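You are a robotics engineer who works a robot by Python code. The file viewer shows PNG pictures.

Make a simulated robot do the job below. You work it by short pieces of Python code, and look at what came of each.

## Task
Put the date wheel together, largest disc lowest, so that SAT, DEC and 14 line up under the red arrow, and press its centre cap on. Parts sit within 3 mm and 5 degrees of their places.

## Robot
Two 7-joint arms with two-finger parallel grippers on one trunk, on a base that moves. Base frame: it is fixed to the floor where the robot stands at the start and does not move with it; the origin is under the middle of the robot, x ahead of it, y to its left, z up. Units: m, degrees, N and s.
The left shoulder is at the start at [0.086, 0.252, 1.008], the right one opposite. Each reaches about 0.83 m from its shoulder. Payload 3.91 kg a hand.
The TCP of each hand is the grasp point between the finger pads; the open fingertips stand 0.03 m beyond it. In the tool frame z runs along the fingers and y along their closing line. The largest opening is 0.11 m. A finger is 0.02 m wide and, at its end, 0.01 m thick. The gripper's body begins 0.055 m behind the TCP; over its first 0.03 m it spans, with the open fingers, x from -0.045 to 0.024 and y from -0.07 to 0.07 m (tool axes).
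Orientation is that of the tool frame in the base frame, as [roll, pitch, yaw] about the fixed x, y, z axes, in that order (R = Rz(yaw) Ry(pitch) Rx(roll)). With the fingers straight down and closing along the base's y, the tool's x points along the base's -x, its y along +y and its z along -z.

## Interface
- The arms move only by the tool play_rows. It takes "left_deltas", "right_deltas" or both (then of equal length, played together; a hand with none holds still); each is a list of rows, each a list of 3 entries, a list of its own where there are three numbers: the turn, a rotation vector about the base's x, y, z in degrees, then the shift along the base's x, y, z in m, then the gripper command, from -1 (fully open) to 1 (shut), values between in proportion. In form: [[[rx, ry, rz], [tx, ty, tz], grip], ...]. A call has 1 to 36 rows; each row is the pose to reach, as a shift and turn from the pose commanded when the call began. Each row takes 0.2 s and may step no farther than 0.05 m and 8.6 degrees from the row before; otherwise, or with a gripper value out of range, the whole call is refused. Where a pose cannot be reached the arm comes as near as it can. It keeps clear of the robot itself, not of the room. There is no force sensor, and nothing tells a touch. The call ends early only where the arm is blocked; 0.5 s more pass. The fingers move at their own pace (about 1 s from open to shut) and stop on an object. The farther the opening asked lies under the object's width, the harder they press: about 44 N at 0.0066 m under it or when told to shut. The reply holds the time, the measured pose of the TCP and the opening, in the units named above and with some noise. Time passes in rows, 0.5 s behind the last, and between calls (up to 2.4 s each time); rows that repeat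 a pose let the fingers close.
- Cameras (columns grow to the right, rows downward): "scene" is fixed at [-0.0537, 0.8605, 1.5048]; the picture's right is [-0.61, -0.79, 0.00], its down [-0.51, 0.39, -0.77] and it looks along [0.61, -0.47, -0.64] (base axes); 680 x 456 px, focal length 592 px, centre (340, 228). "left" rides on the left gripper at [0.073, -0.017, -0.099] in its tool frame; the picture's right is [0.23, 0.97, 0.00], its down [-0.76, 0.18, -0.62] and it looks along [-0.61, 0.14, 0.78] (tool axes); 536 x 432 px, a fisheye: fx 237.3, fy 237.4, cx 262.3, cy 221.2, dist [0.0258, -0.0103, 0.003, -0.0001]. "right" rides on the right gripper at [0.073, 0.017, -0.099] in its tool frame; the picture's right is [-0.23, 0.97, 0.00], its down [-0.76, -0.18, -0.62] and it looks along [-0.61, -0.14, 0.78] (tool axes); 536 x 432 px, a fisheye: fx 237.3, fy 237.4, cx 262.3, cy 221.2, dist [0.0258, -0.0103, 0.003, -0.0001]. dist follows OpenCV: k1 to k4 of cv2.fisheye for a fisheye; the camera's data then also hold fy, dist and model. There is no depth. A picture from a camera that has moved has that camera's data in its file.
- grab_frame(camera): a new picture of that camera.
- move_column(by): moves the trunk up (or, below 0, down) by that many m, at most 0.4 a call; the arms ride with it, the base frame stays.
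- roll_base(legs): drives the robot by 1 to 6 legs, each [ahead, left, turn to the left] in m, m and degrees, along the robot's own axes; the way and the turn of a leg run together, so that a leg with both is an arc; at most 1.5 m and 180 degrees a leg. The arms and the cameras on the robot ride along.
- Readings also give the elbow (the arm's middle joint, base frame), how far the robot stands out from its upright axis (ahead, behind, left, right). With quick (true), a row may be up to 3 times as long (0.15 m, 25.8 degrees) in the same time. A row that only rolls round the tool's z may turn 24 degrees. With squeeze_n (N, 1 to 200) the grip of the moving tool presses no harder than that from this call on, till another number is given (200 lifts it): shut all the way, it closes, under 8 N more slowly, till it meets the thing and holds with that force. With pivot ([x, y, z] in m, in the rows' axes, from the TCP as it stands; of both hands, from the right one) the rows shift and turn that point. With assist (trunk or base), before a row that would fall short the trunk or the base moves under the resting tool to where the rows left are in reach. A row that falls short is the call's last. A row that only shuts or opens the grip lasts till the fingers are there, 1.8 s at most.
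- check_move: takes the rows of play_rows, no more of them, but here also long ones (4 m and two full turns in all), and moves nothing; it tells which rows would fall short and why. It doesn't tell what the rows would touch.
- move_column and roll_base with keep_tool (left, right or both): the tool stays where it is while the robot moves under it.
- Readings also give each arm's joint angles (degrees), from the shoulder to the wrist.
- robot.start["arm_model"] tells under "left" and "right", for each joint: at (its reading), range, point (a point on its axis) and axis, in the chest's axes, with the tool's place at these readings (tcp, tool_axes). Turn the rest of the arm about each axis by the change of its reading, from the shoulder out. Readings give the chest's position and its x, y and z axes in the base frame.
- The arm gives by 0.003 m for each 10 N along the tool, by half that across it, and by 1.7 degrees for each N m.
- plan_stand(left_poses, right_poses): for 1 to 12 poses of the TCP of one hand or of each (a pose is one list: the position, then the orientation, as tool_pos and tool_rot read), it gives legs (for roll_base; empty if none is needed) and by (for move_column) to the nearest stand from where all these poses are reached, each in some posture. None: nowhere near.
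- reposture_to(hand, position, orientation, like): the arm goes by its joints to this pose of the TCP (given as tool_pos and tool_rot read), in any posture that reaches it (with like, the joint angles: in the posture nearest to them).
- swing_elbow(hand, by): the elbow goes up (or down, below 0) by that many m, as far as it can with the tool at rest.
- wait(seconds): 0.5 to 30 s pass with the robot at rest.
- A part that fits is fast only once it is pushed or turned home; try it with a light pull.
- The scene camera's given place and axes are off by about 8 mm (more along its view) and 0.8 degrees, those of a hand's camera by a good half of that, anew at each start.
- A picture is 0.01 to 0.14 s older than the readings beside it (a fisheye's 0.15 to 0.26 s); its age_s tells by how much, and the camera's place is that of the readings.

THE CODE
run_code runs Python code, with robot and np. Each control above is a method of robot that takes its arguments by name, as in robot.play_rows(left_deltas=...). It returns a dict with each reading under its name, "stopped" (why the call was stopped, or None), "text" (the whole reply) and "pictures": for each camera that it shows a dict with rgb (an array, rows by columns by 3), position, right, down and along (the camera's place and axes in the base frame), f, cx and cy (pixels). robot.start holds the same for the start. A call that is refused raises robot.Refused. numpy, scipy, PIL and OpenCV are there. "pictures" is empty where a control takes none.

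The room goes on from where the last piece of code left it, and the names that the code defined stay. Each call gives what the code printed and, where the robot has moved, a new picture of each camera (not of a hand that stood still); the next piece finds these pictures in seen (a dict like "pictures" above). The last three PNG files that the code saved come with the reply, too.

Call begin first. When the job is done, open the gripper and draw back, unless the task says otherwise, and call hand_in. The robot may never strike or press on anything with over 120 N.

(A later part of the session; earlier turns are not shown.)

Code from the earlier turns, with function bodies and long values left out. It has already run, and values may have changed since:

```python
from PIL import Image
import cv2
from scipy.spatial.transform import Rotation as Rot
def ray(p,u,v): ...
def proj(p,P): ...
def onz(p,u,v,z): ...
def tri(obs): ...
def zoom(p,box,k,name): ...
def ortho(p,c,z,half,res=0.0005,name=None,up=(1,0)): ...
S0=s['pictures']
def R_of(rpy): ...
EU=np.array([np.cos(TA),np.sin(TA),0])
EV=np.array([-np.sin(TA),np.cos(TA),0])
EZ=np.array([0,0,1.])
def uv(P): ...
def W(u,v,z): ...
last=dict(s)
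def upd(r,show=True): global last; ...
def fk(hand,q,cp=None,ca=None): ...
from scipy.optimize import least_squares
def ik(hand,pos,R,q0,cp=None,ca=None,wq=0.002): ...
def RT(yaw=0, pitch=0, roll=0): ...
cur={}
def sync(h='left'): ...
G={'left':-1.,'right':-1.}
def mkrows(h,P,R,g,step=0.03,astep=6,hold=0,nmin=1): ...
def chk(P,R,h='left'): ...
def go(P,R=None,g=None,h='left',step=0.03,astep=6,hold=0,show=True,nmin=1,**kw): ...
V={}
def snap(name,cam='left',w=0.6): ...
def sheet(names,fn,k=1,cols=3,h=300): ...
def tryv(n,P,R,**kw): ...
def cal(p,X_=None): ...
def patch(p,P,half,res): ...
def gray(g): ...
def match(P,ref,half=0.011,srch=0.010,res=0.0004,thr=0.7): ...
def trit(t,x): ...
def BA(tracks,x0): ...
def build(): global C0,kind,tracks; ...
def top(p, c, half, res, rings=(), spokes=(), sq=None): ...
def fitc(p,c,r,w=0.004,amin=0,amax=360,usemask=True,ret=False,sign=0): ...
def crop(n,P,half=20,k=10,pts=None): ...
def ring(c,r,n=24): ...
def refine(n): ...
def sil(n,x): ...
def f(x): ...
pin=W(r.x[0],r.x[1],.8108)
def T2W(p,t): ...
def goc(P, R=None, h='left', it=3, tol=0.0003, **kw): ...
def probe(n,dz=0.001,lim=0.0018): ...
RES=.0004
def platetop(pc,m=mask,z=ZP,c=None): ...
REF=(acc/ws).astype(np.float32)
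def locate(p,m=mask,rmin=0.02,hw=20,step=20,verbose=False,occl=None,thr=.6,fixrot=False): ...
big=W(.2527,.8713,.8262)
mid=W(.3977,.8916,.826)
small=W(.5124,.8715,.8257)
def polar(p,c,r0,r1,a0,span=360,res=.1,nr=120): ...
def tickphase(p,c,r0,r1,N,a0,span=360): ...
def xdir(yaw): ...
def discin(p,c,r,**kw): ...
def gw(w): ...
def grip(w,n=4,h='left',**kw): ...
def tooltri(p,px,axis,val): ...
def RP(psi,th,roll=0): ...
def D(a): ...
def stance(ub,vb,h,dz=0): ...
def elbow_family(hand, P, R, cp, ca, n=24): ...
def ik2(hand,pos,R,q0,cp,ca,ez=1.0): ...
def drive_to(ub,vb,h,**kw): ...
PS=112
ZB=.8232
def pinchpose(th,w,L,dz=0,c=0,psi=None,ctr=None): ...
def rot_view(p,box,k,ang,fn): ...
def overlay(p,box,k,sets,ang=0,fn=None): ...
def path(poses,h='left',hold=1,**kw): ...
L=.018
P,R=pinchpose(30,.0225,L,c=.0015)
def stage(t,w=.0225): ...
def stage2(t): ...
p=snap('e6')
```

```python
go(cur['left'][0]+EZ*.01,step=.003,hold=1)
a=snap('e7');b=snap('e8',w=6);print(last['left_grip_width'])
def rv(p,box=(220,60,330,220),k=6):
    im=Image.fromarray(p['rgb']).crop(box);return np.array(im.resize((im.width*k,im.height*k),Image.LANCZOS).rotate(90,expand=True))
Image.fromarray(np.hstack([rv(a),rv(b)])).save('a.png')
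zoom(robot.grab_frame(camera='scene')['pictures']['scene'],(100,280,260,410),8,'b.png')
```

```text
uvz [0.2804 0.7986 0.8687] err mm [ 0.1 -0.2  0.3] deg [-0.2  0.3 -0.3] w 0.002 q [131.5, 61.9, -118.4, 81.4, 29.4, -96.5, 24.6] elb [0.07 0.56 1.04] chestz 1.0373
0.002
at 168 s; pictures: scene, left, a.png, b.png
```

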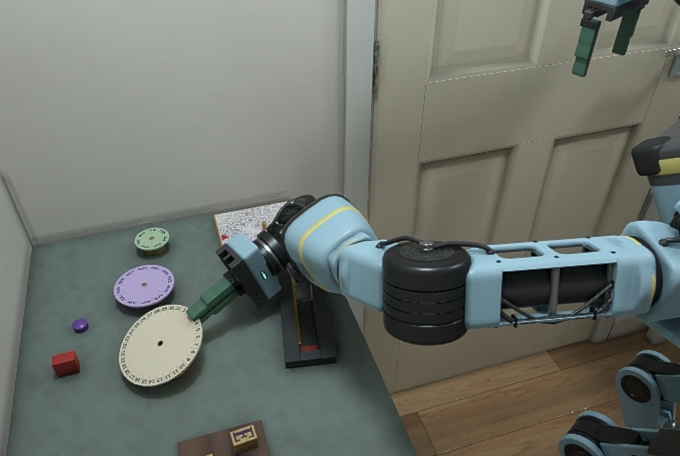

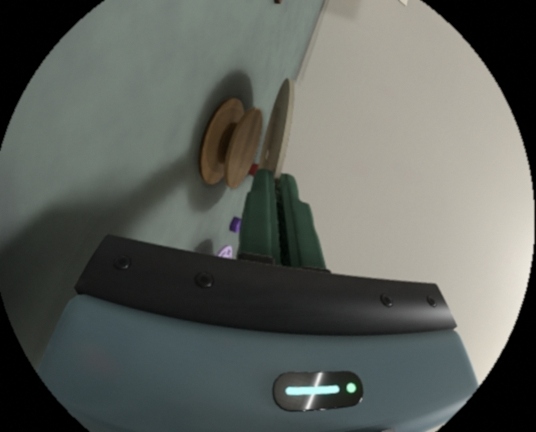

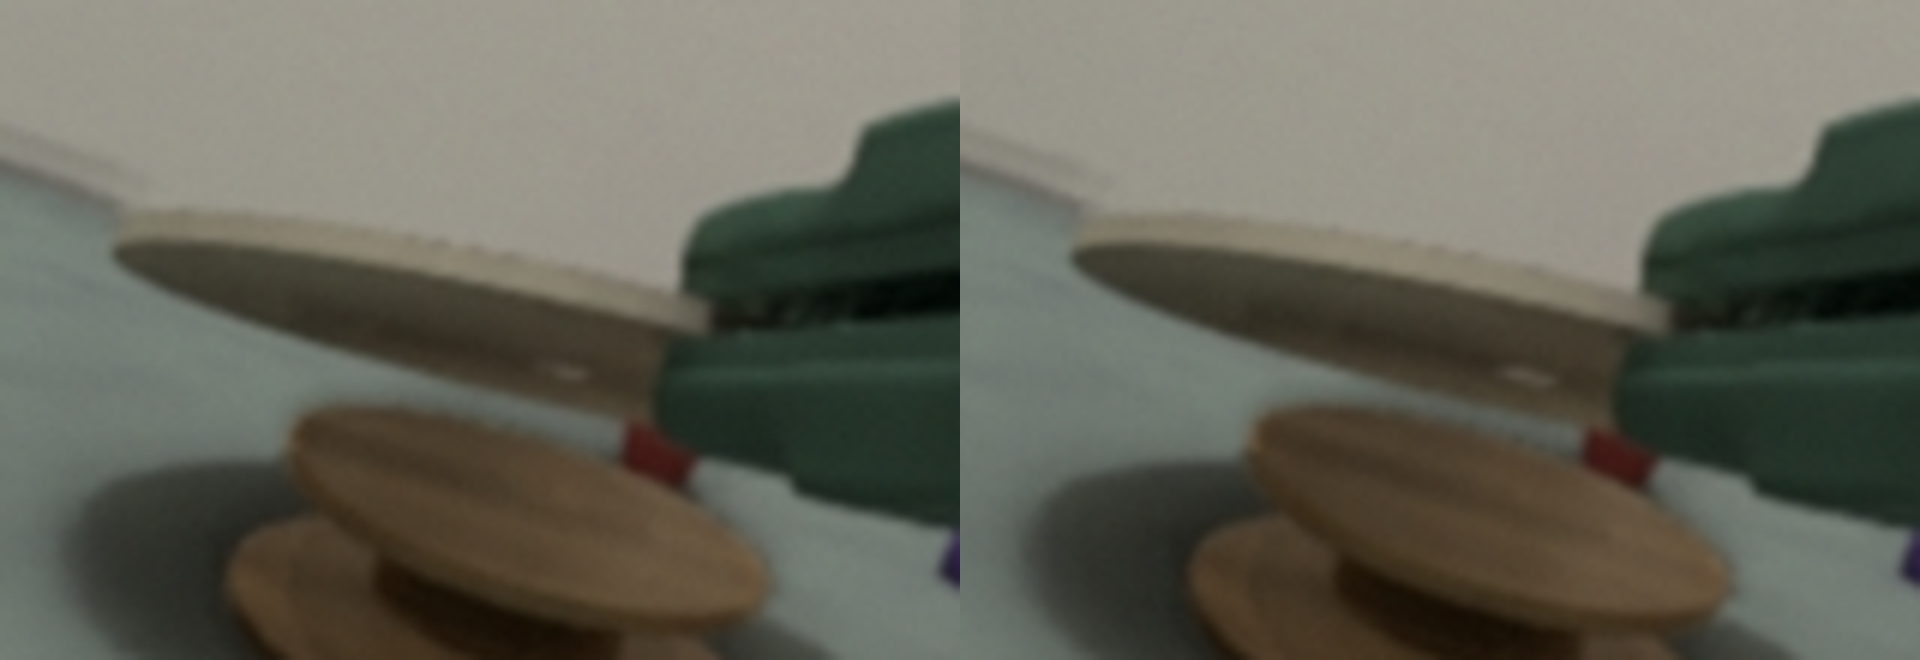

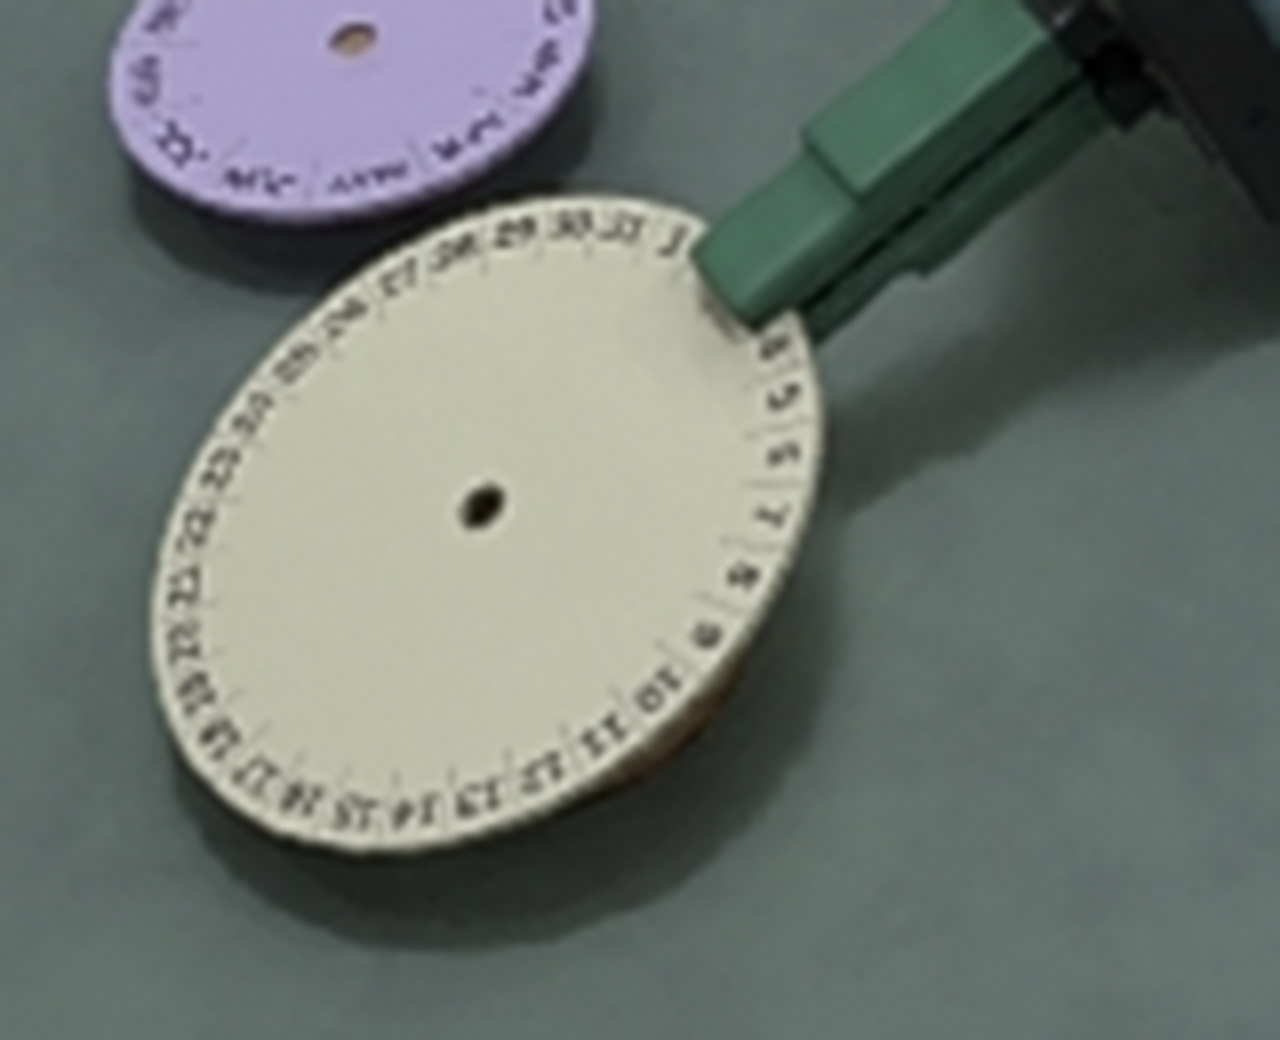

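```python
from scipy.ndimage import map_coordinates
# --- scene camera: fit to plate pattern and disc rims of the start picture
sc0=S0['scene'];XS=np.zeros(6)
def cals(p,x=None): return cal(p,XS if x is None else x)
def edgepts(pc,img,C,N,r,e1,w,angs,sign=-1,sig=1.0):
    # circle C,normal N: search along the image normal for the strongest edge
    e2=np.cross(N,e1);a=np.radians(angs);d=np.cos(a)[:,None]*e1+np.sin(a)[:,None]*e2;t=-np.sin(a)[:,None]*e1+np.cos(a)[:,None]*e2
    q=proj(pc,C+r*d);tt=proj(pc,C+r*d+1e-4*t)-q;n=np.c_[tt[:,1],-tt[:,0]];n/=np.linalg.norm(n,axis=1)[:,None]
    n*=np.sign(((q-proj(pc,C))*n).sum(1))[:,None]
    ss=np.arange(-w,w+.01,.1);xy=q[:,None]+n[:,None]*ss[None,:,None]
    g=map_coordinates(img,[xy[...,1],xy[...,0]],order=3);gr=np.gradient(cv2.GaussianBlur(g,(0,0),sigmaX=4*sig,sigmaY=.01),axis=1)
    gr=abs(gr) if sign==0 else sign*gr
    k=gr[:,2:-2].argmax(1)+2
    return xy[np.arange(len(a)),k],n,gr.max(1),d
lum=lambda p:p['rgb'].astype(float).mean(-1)
obs=[(big,(164.5,349.7)),(mid,(144,284.7)),(small,(152,238.2)),(pin+EZ*.008,(264.2,226.2)),(pin+EV*.0744,(224.5,237))]
f=lambda x:np.r_[np.concatenate([proj(cals(sc0,x),P)-q for P,q in obs]),x[:3]/.008*.3,x[3:]/.014*.3]
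XS=least_squares(f,XS,x_scale=.001).x
for it in range(3):
    pc=cals(sc0);E=[]
    for C,r in ((big,.0629),(mid,.0472),(small,.0297)):
        q,n,g,d=edgepts(pc,lum(sc0),C,EZ,r,EU,1.5,np.arange(-110,111,5));E.append((C+r*d,q,n))
    g,mm,Q=platetop(pc,np.full((456,680),255,np.uint8));g=g.astype(np.float32).mean(-1);g=g/(cv2.GaussianBlur(g,(0,0),15)+1)
    RB_=cv2.GaussianBlur(REF,(0,0),2.5);P3=[];P2=[]
    for i in (110,180,320,390):
        for j in (110,180,320,390):
            hw=36;sr=8;c=cv2.matchTemplate(g[i-hw-sr:i+hw+sr,j-hw-sr:j+hw+sr],RB_[i-hw:i+hw,j-hw:j+hw],cv2.TM_CCOEFF_NORMED);a,b=np.unravel_index(c.argmax(),c.shape)
            if c[a,b]<.5 or min(a,b)==0 or max(a,b)==2*sr:continue
            da=.5*(c[a-1,b]-c[a+1,b])/(c[a-1,b]-2*c[a,b]+c[a+1,b]);db=.5*(c[a,b-1]-c[a,b+1])/(c[a,b-1]-2*c[a,b]+c[a,b+1])
            P=pin+EU*(j-250)*RES-EV*(i-250)*RES;P3.append(P);P2.append(proj(pc,P+EU*(b+db-sr)*RES-EV*(a+da-sr)*RES))
    f=lambda x:np.r_[np.concatenate([((proj(cals(sc0,x),P)-q)*n).sum(1)*.4 for P,q,n in E]),(proj(cals(sc0,x),np.array(P3))-P2).ravel()*1.5,x[:3]/.008*.2,x[3:]/.014*.2]
    r=least_squares(f,XS,x_scale=.001,loss='soft_l1',f_scale=.2);XS=r.x
print(len(P3),XS[:3]*1000,np.degrees(XS[3:]),(proj(cals(sc0),np.array(P3))-P2).mean(0),(proj(cals(sc0),np.array(P3))-P2).std(0))
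# --- disc in hand: parameters in the tool frame: centre xyz (mid-plane), sag, roll
def discpose(p,h,tp=None,tr=None):
    tp=p['tp'] if tp is None else tp;tr=p['tr'] if tr is None else tr
    Rd=tr*Rot.from_euler('xz',[h[3],h[4]],degrees=True)
    return tp+tr.apply(h[:3]),Rd.apply([0,1,0]),Rd.apply([0,0,1])
def circ(C,N,e1,r,n=90):
    a=np.arange(n)*2*np.pi/n;return C+r*(np.cos(a)[:,None]*e1+np.sin(a)[:,None]*np.cross(N,e1))
H=np.array([0,-.001,.079,1.,0])
def showdisc(p,h,k=8,box=(240,60,320,200),**kw):
    C,N,e=discpose(p,h,**kw)
    return overlay(p,box,k,[(circ(C+N*.0015,N,e,.063),(255,0,0)),(circ(C-N*.0015,N,e,.063),(0,255,255)),(circ(C-N*.0015,N,e,.0044,12),(255,255,0))],90)
ps=seen['scene'];C,N,e=discpose(V['e8'],H);pc=cals(ps);pc['done']=True
overlay(pc,(100,280,260,410),8,[(circ(C+N*.0015,N,e,.063),(255,0,0)),(circ(C+N*.0015,N,e,.0044,12),(255,0,0))],0,'b.png')
Image.fromarray(np.vstack([showdisc(V['e7'],H,10),showdisc(V['e8'],H,10)])).save('a.png')
```

```text
16 [-6.2475  1.7574 -1.7225] [0.2177 0.1406 0.0844] [0.0112 0.0074] [0.0522 0.0671]
at 168 s; pictures: b.png, a.png
```

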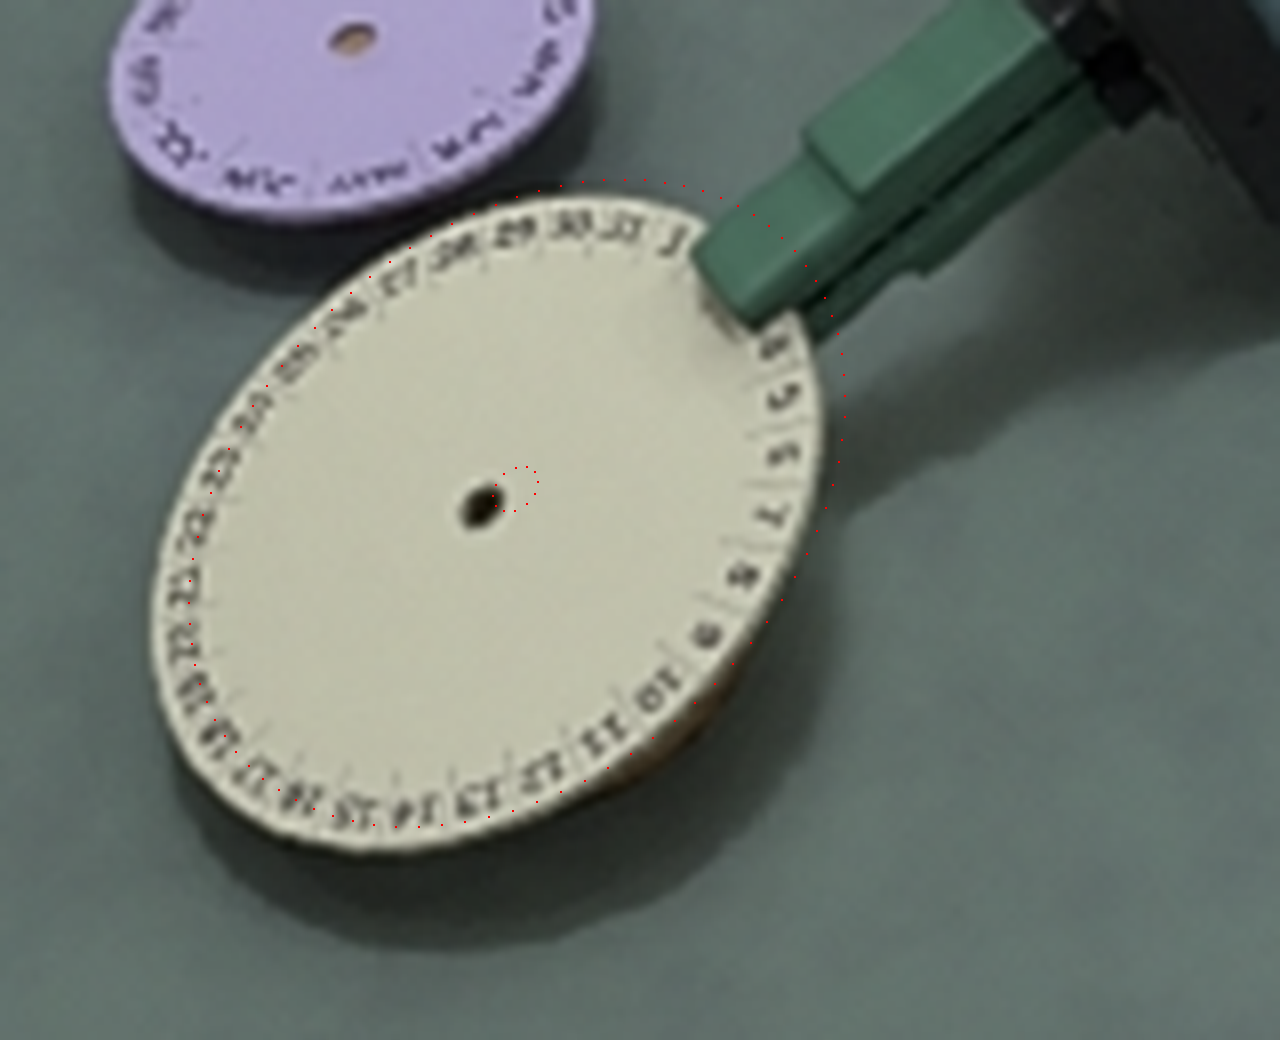

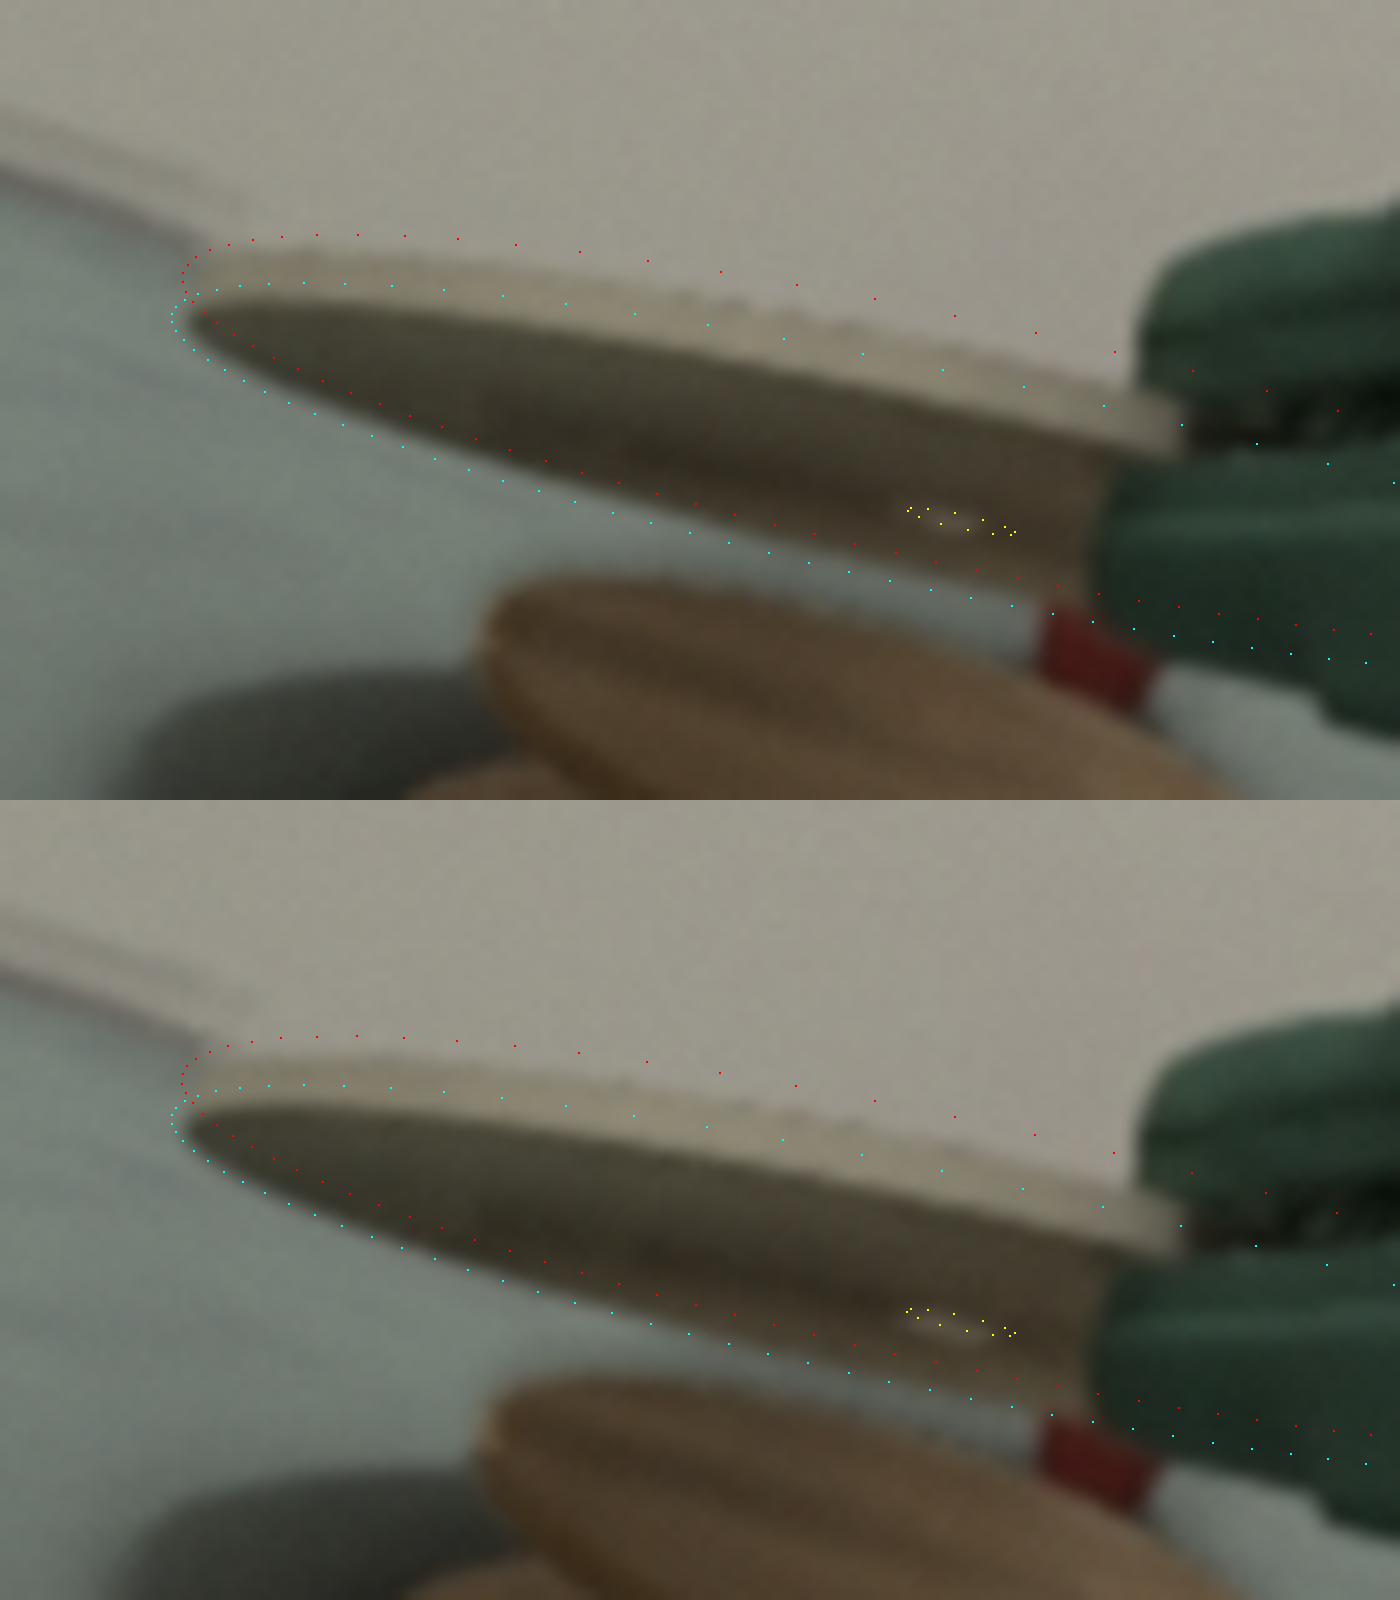

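```python
def fitscene(ps,C,N,e1,r=.0629,angs=np.arange(-140,141,4),w=6):
    # returns edge points of the top rim (pixel, normal, in-plane angle)
    pc=cals(ps);return edgepts(pc,lum(ps),C,N,r,e1,w,angs)
def fithand(p,h,ps=None,iters=3,verbose=True,wscene=1.):
    # disc pose in the tool frame from the hand camera (underside rim), with a free shift for the scene view
    pc=cal(p);h=np.array(h,float);img=lum(p);sh=np.zeros(3)
    for it in range(iters):
        C,N,e=discpose(p,h);an=np.arange(0,360,3.)
        q,n,g,d=edgepts(pc,img,C-N*.0015,N,.0629,e,[4,2,1.5][min(it,2)],an,sign=1)
        ok=(q[:,1]<167)&(g>.25*np.median(g))
        if ps is not None:
            an2=np.arange(-140,141,4.);q2,n2,g2,d2=fitscene(ps,C+N*.0015+sh,N,e,angs=an2,w=[5,2,1.5][min(it,2)])
        def f(x):
            C,N,e=discpose(p,x[:5]);e2=np.cross(N,e);a=np.radians(an)
            out=[((proj(pc,C-N*.0015+.0629*(np.cos(a)[:,None]*e+np.sin(a)[:,None]*e2))-q)*n).sum(1)[ok]]
            if ps is not None:
                a=np.radians(an2);out.append(wscene*((proj(cals(ps),C+x[5:]+N*.0015+.0629*(np.cos(a)[:,None]*e+np.sin(a)[:,None]*e2))-q2)*n2).sum(1))
            out.append(x[5:]/.0007*.5);out.append([(x[0])/.003*.3])
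            return np.concatenate(out)
        r=least_squares(f,np.r_[h,sh],x_scale=[.001]*3+[1,1]+[.001]*3,loss='soft_l1',f_scale=.2);h=r.x[:5];sh=r.x[5:]
    if verbose:print('in tool mm',(h[:3]*1000).round(1),'sag,roll',h[3:].round(2),'scene shift',(uv(sh)*1000).round(1),'med',np.median(abs(r.fun)).round(2),'depth %.1f'%((.031+.063-h[2])*1000))
    return h,sh
H0=np.array([0,-.002,.085,1.5,0])
H,sh=fithand(V['e8'],H0,ps)
for n in ('e6','e7','e8'):fithand(V[n],H)
showdisc(V['e8'],H,10);Image.fromarray(showdisc(V['e8'],H,10)).save('a.png')
```

```text
in tool mm [-1.5 -0.7 86.2] sag,roll [ 0.33 -0.12] scene shift [-4.  -1.3  4.8] med 0.1 depth 7.8
in tool mm [  1.9 -13.1 -18.8] sag,roll [-3.55  2.19] scene shift [0. 0. 0.] med 0.18 depth 112.8
in tool mm [-1.4 -0.8 82.7] sag,roll [-0.39  0.07] scene shift [0. 0. 0.] med 0.08 depth 11.3
in tool mm [-1.3 -1.2 82.9] sag,roll [0.18 0.1 ] scene shift [0. 0. 0.] med 0.04 depth 11.1
at 168 s; pictures: a.png
```

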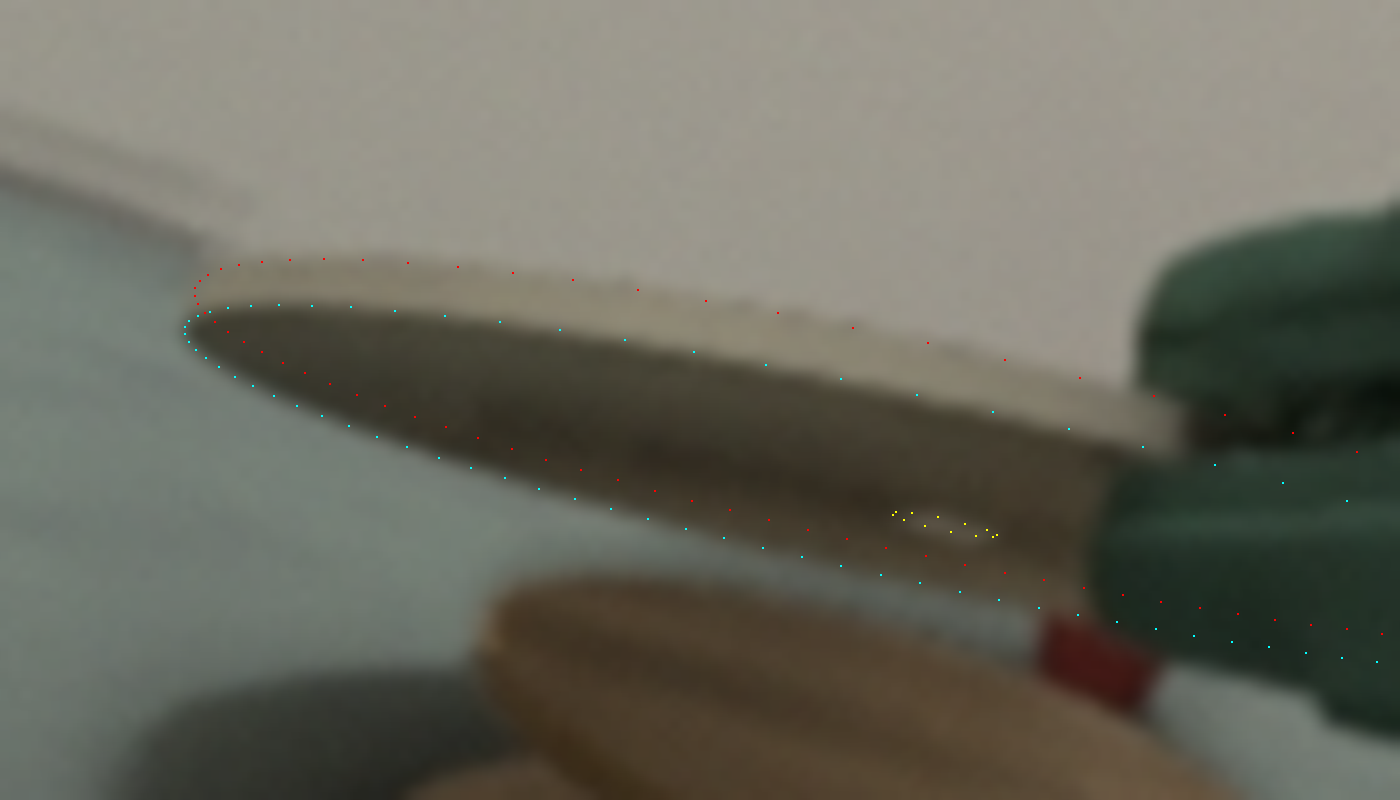

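```python
stand=big*[1,1,0];ct=stand+D(285)*.018;PD=90.2;L0=.010
def pd(th,w,dz,c=0):
    P,R=pinchpose(th,w,L0,dz=dz,c=c,psi=PD,ctr=ct);phi=np.arcsin(max(dz,0)/.083)
    return P+D(PD)*.083*(1-np.cos(phi)),R
P,R=pd(20,.003,.042);go(P,R,step=.006,astep=2)
P,R=pd(20,.003,.0305);go(P,R,step=.003,hold=1)
p=snap('f0');a=rv(p,(200,50,350,260),4)
grip(.021,n=5)
p=snap('f1');b=rv(p,(200,50,350,260),4)
Image.fromarray(np.hstack([a,b])).save('a.png')
```

```text
uvz [0.2568 0.7833 0.873 ] err mm [-0.8 -0.8 -0.4] deg [ 0.2 -0.2 -0.1] w 0.002 q [135.8, 79.1, -118.8, 102.1, 17.0, -82.6, 16.0] elb [-0.03  0.57  1.03] chestz 1.0373
uvz [0.2571 0.7798 0.8626] err mm [-0.5  1.3  0.7] deg [ 0.4 -0.1 -0. ] w 0.0021 q [134.4, 78.7, -119.1, 102.5, 16.2, -83.1, 17.9] elb [-0.03  0.57  1.03] chestz 1.0373
width 0.0213 None
at 174 s; pictures: scene, left, a.png
```

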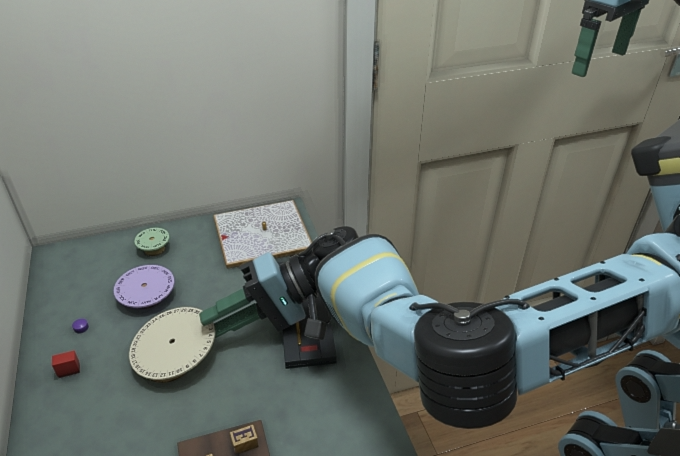

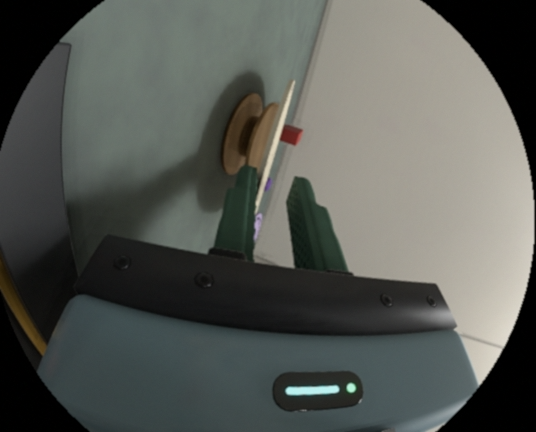

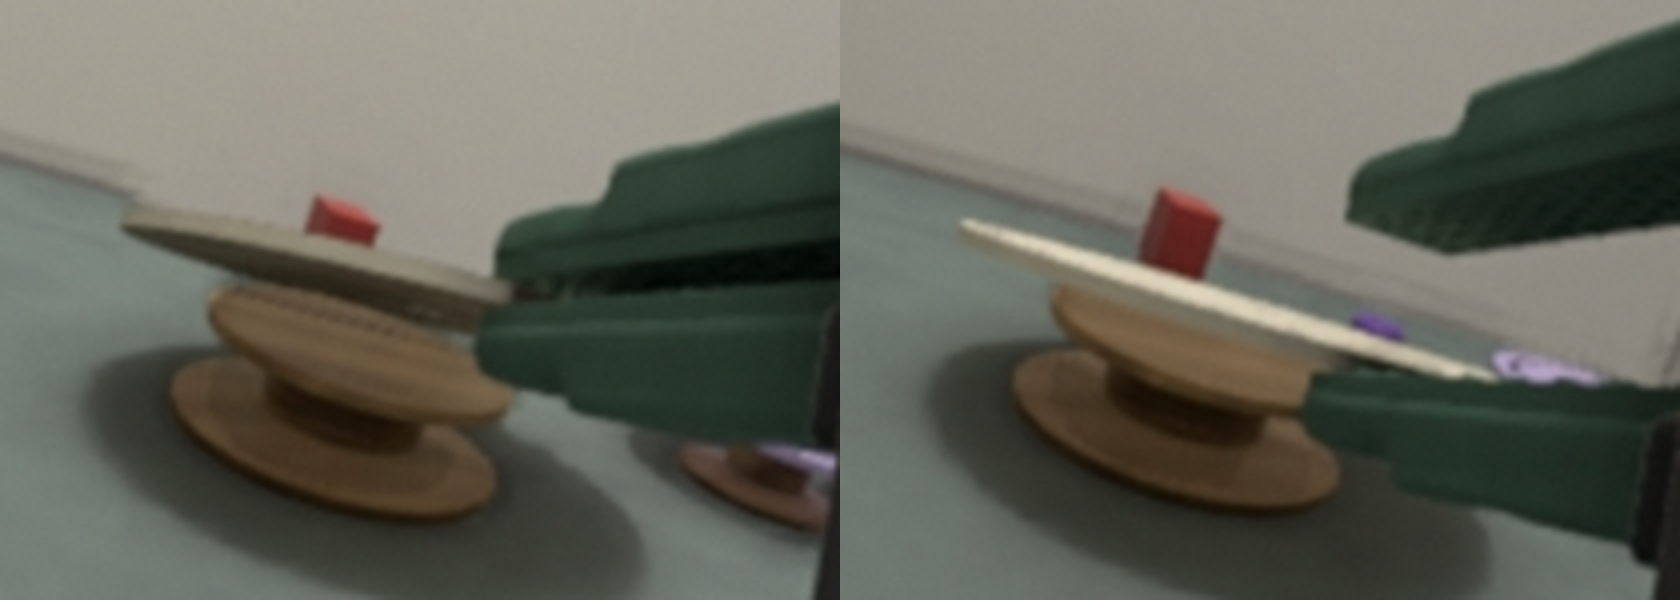

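```python
path([(*pd(20+16*t,.0213,.0215-.0245*t),G['left']) for t in np.linspace(0,1,21)[1:]])
R=cur['left'][1];go(cur['left'][0]-R.apply([0,0,1])*.05,step=.006)
p=snap('f2');ps=snap('f2s','scene',.5)
def flatscene(ps,c,r,z):
    c=np.r_[c[:2],z]
    for w in (6,2,1.5):
        an=np.arange(-110,111,4.);q,n,g,d=edgepts(cals(ps),lum(ps),c,EZ,r,EU,w,an)
        f=lambda x:((proj(cals(ps),np.r_[x[:2],z]+r*d)-q)*n).sum(1)
        r_=least_squares(f,c[:2],x_scale=.001,loss='cauchy',f_scale=.2);c=np.r_[r_.x,z]
    return c
big3=flatscene(ps,ct,.0629,.8262);print(uv(big3),uv(big3-big),'start check',uv(flatscene(sc0,big,.0629,.8262)-big))
print('14 at',tickphase(cals(ps),big3,.048,.052,31,137))
o=top(cals(ps),big3,.08,.0002,spokes=[137]);Image.fromarray(o).save('b.png')
overlay(p,(200,60,350,240),6,[(ring(big3,.063,90),(255,0,0)),(ring(big*[1,1,0]+EZ*.8008,.038,60),(0,255,255))],90,'a.png')
```

```text
uvz [0.2568 0.7814 0.8414] err [-0.8  0.4  0.8] [-0.   0.2  0. ] w 0.0213 q [133.4, 78.9, -114.7, 97.5, 34.0, -76.3, 9.1] elb [-0.03  0.56  1.04]
uvz [0.2559 0.7406 0.8694] err mm [-1.8  0.1 -0.6] deg [-0.1  0.1  0. ] w 0.0213 q [135.6, 81.0, -111.7, 107.0, 34.6, -85.3, 9.1] elb [-0.04  0.56  1.03] chestz 1.0443
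[0.2584 0.8606 0.8262] [ 0.0057 -0.0107  0.    ] start check [-0.      0.0001  0.    ]
14 at 138.49354838709675
at 182 s; pictures: scene, left, b.png, a.png
```

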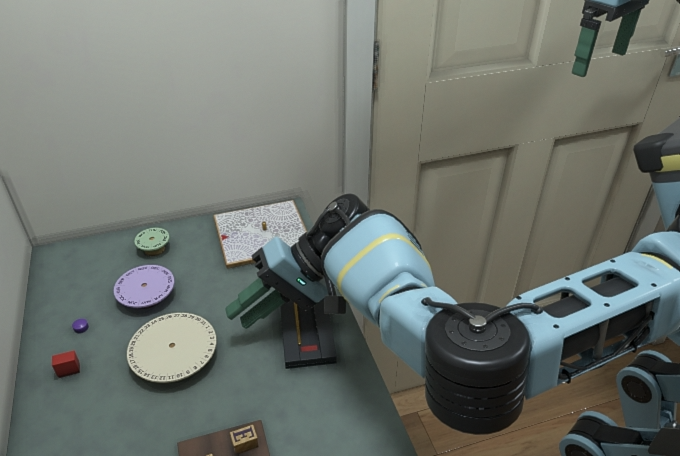

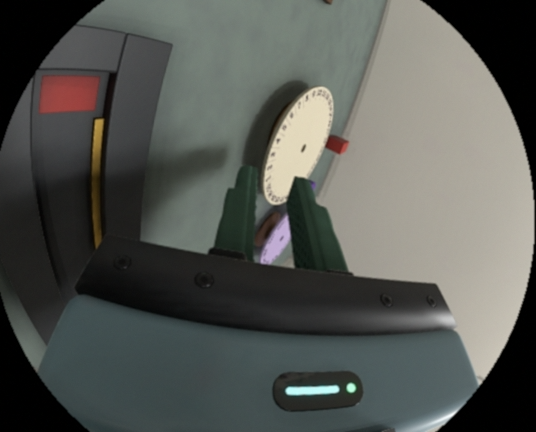

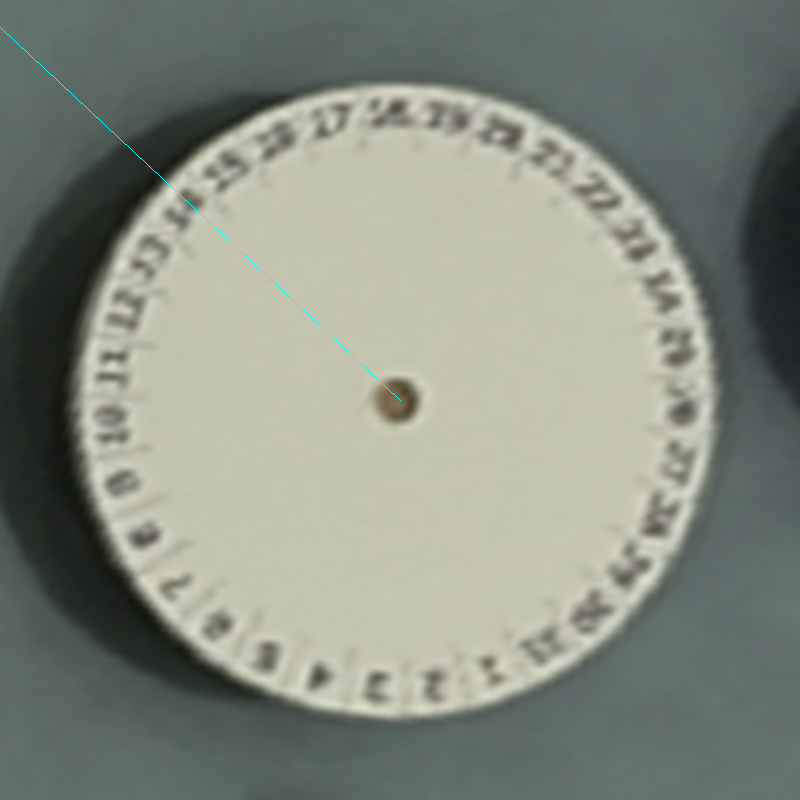

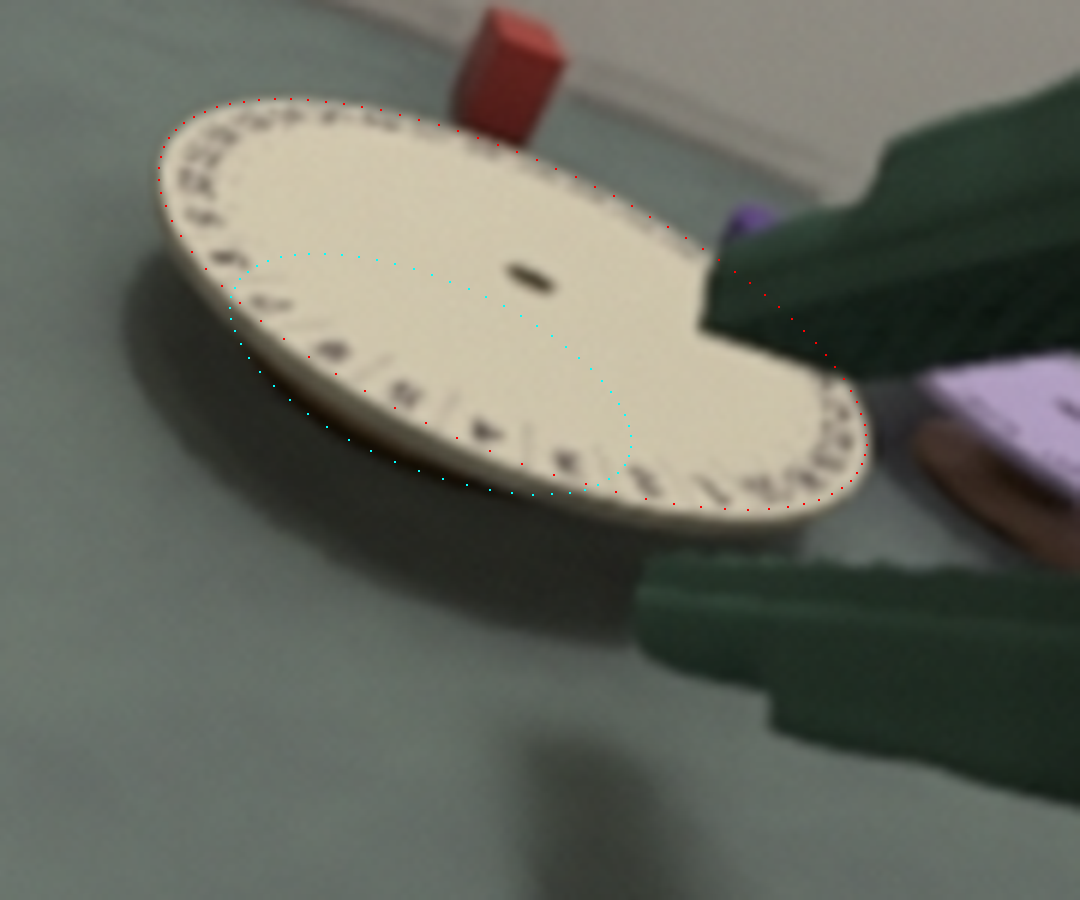

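```python
bc=big3*[1,1,0];PS=112;L=.022;Wd=.0213
P,R=pinchpose(31,Wd,-.03,c=.003);go(P+EZ*.01,R,step=.01,astep=3)
P,R=pinchpose(30,Wd,-.004,c=.003);go(P,R,step=.005,hold=1)
P,R=pinchpose(30,Wd,.012,c=.0025);go(P,R,step=.003,hold=1)
P,R=pinchpose(30,Wd,L,c=.0012);go(P,R,step=.002,hold=1)
p=snap('g0');ps=snap('g0s','scene',.5)
def holepx(ps,P):
    c=proj(cals(ps),P).round().astype(int);ys,xs=np.mgrid[c[1]-9:c[1]+10,c[0]-9:c[0]+10];g=lum(ps)[ys,xs];w=np.clip(np.median(g)*.85-g,0,None)
    return np.array([(w*xs).sum(),(w*ys).sum()])/w.sum()
print(holepx(V['f2s'],big3),holepx(ps,big3))
overlay(p,(200,50,350,250),6,[(ring(big3,.063,90),(255,0,0)),(ring(big3-EZ*.003,.063,90),(0,0,255))],90,'a.png');
```

```text
uvz [0.2987 0.7573 0.8694] err mm [-1.1 -0.8 -1.3] deg [-0.2  0.2  0. ] w 0.0213 q [130.0, 62.4, -109.6, 85.7, 39.4, -98.9, 22.4] elb [0.06 0.57 1.04] chestz 1.0443
uvz [0.291  0.7781 0.8474] err mm [-0.5 -0.4  0.6] deg [-0.2 -0.2 -0.1] w 0.0213 q [126.9, 62.6, -110.2, 82.0, 37.4, -94.5, 23.0] elb [0.06 0.57 1.03] chestz 1.0443
uvz [0.2861 0.7922 0.8393] err mm [-0.2  0.7  0. ] deg [-0.   0.  -0.1] w 0.0213 q [128.0, 62.1, -113.7, 79.3, 38.4, -91.2, 23.4] elb [0.06 0.56 1.03] chestz 1.0436
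uvz [0.2821 0.7984 0.835 ] err mm [-0.7 -1.7 -0.4] deg [-0.  0.  0.] w 0.0213 q [127.3, 62.2, -113.6, 77.8, 38.1, -89.8, 22.9] elb [0.06 0.56 1.03] chestz 1.0436
[171.5006 344.5243] [171.5035 344.5245]
at 190 s; pictures: scene, left, a.png
```

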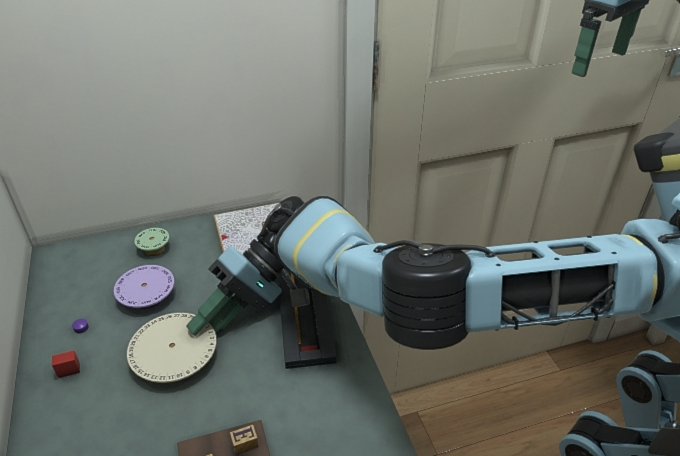

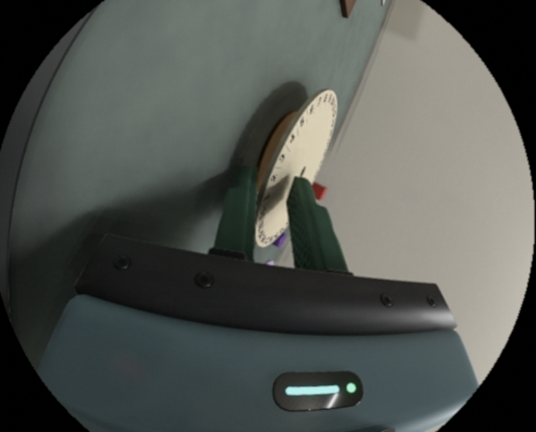

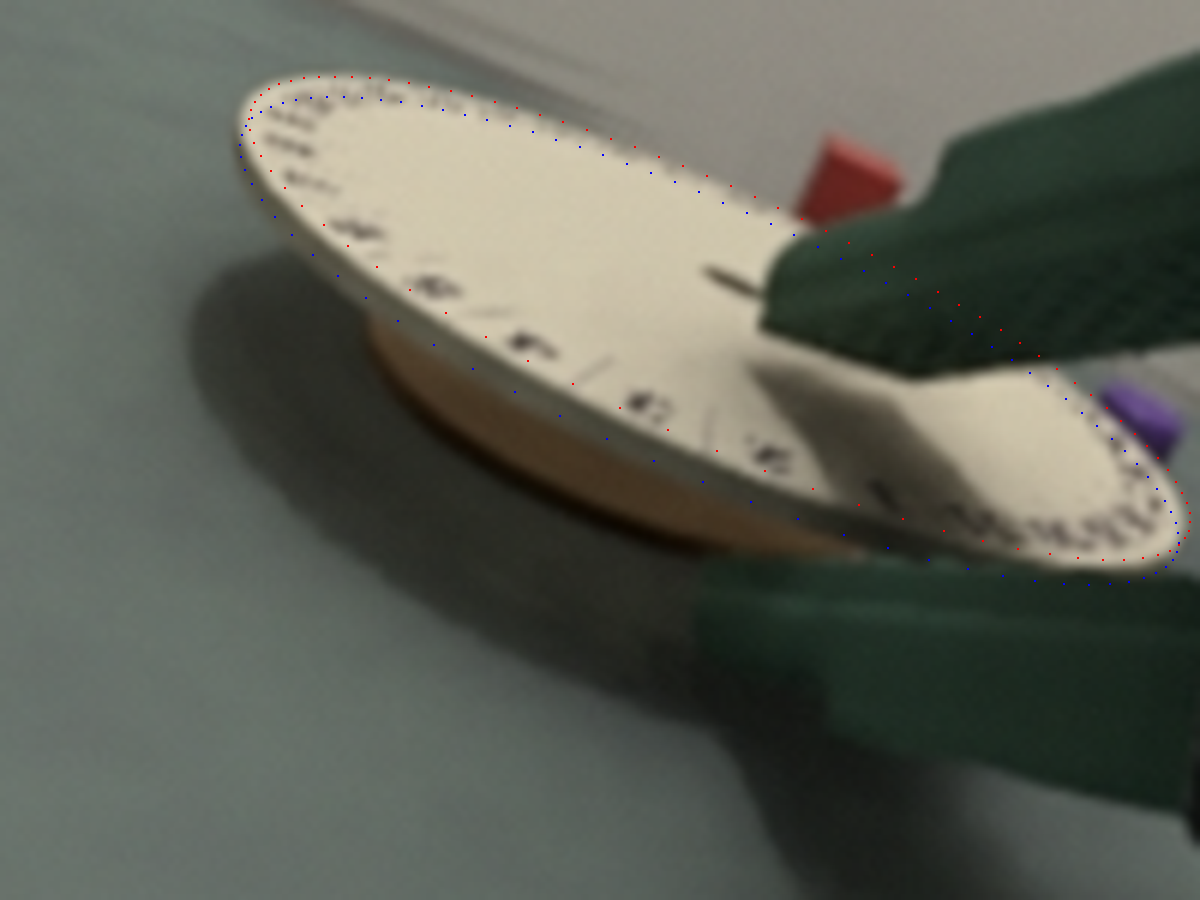

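```python
LV=.089
def st3(th,w,dz,c=0):
    P,R=pinchpose(th,w,L,dz=dz,c=c);phi=np.arcsin(max(dz,0)/LV)
    return P+D(PS)*LV*(1-np.cos(phi)),R
path([(*st3(30-7*t,Wd,.011*t,.0012*(1-min(1,4*t))),G['left']) for t in np.linspace(0,1,13)[1:]])
ps=robot.grab_frame(camera='scene')['pictures']['scene']
def expect(dz):
    phi=np.arcsin(dz/LV);piv=bc+D(PS)*(LV-.063)+EZ*ZB
    return piv+(LV-.063)*(-D(PS)*np.cos(phi)+EZ*np.sin(phi))+EZ*.003
off=holepx(V['f2s'],big3)-proj(cals(ps),big3)
print('hole',holepx(ps,expect(.011))-off,'expected',proj(cals(ps),expect(.011)))
grip(0,n=8,squeeze_n=5)
ps=robot.grab_frame(camera='scene')['pictures']['scene'];p=snap('g1')
print('hole',holepx(ps,expect(.018))-off,'expected',proj(cals(ps),expect(.018)),last['left_grip_width'])
rot_view(p,(200,50,350,260),6,90,'a.png')
```

```text
uvz [0.283  0.8001 0.8459] err [ 0.1  0.3 -1.2] [-0.   0.2  0.1] w 0.0213 q [127.1, 61.3, -114.9, 78.6, 32.5, -93.2, 24.6] elb [0.07 0.56 1.03]
hole [168.2956 344.1042] expected [170.8923 343.044 ]
width 0.0077 None
hole [166.3406 343.9126] expected [170.4233 342.2464] 0.0077
at 196 s; pictures: scene, left, a.png
```

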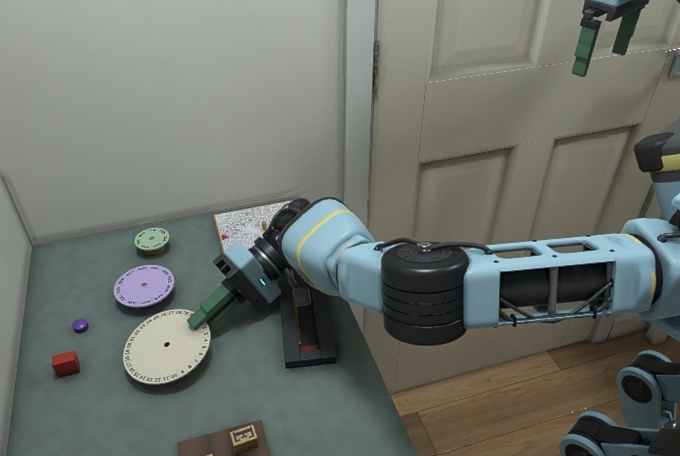

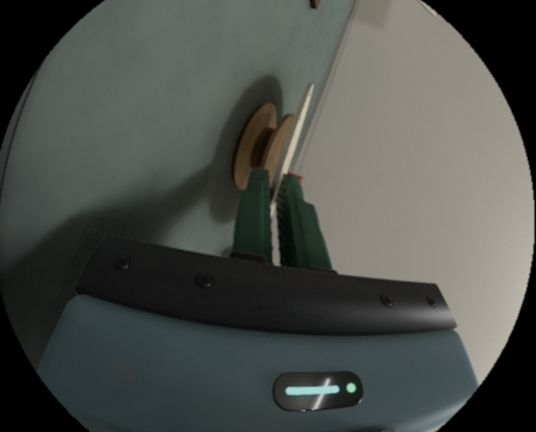

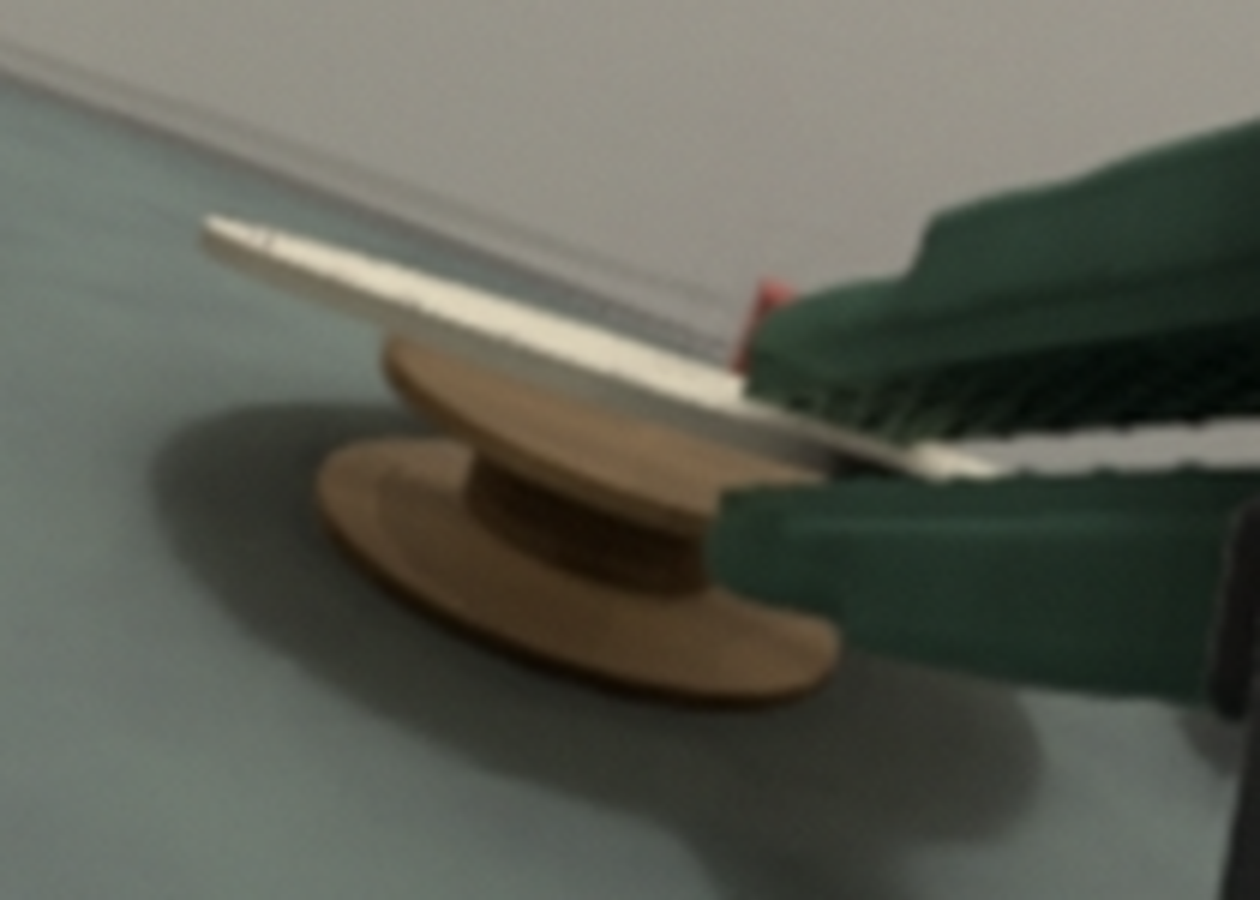

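```python
P,R=st3(18,.003,.034);P=P+D(PS)*.003
print(uv(P-cur['left'][0]))
go(P,R,nmin=14,hold=2)
print(last['left_grip_width'])
grip(0,n=4,squeeze_n=30)
go(cur['left'][0]+EZ*.012,step=.003,hold=1)
a=snap('g2');H,_=fithand(a,np.array([0,-.001,.075,0,0]))
b=snap('g3',w=6);H,_=fithand(b,H);print(last['left_grip_width'])
Image.fromarray(np.vstack([showdisc(a,H,8),showdisc(b,H,8)])).save('a.png')
zoom(robot.grab_frame(camera='scene')['pictures']['scene'],(100,280,260,410),6,'b.png')
```

```text
[-0.0019  0.0048  0.014 ]
uvz [0.2806 0.8055 0.8608] err mm [-0.3  0.9 -0.3] deg [-0.4 -0.   0.1] w 0.0028 q [127.4, 61.1, -115.6, 78.4, 28.5, -94.9, 24.8] elb [0.07 0.56 1.03] chestz 1.0436
0.0028
width 0.0023 None
uvz [0.2807 0.8048 0.8741] err mm [-0.3  0.2  1. ] deg [-0.1  0.2 -0.1] w 0.0023 q [128.6, 61.6, -115.1, 79.1, 28.2, -95.9, 23.1] elb [0.07 0.57 1.03] chestz 1.0436
in tool mm [-0.7 -0.  80.2] sag,roll [0.1  0.09] scene shift [0. 0. 0.] med 0.07 depth 13.8
in tool mm [-0.3 -0.5 75.4] sag,roll [-0.1  -0.02] scene shift [0. 0. 0.] med 0.08 depth 18.6
0.0023
at 208 s; pictures: scene, left, a.png, b.png
```

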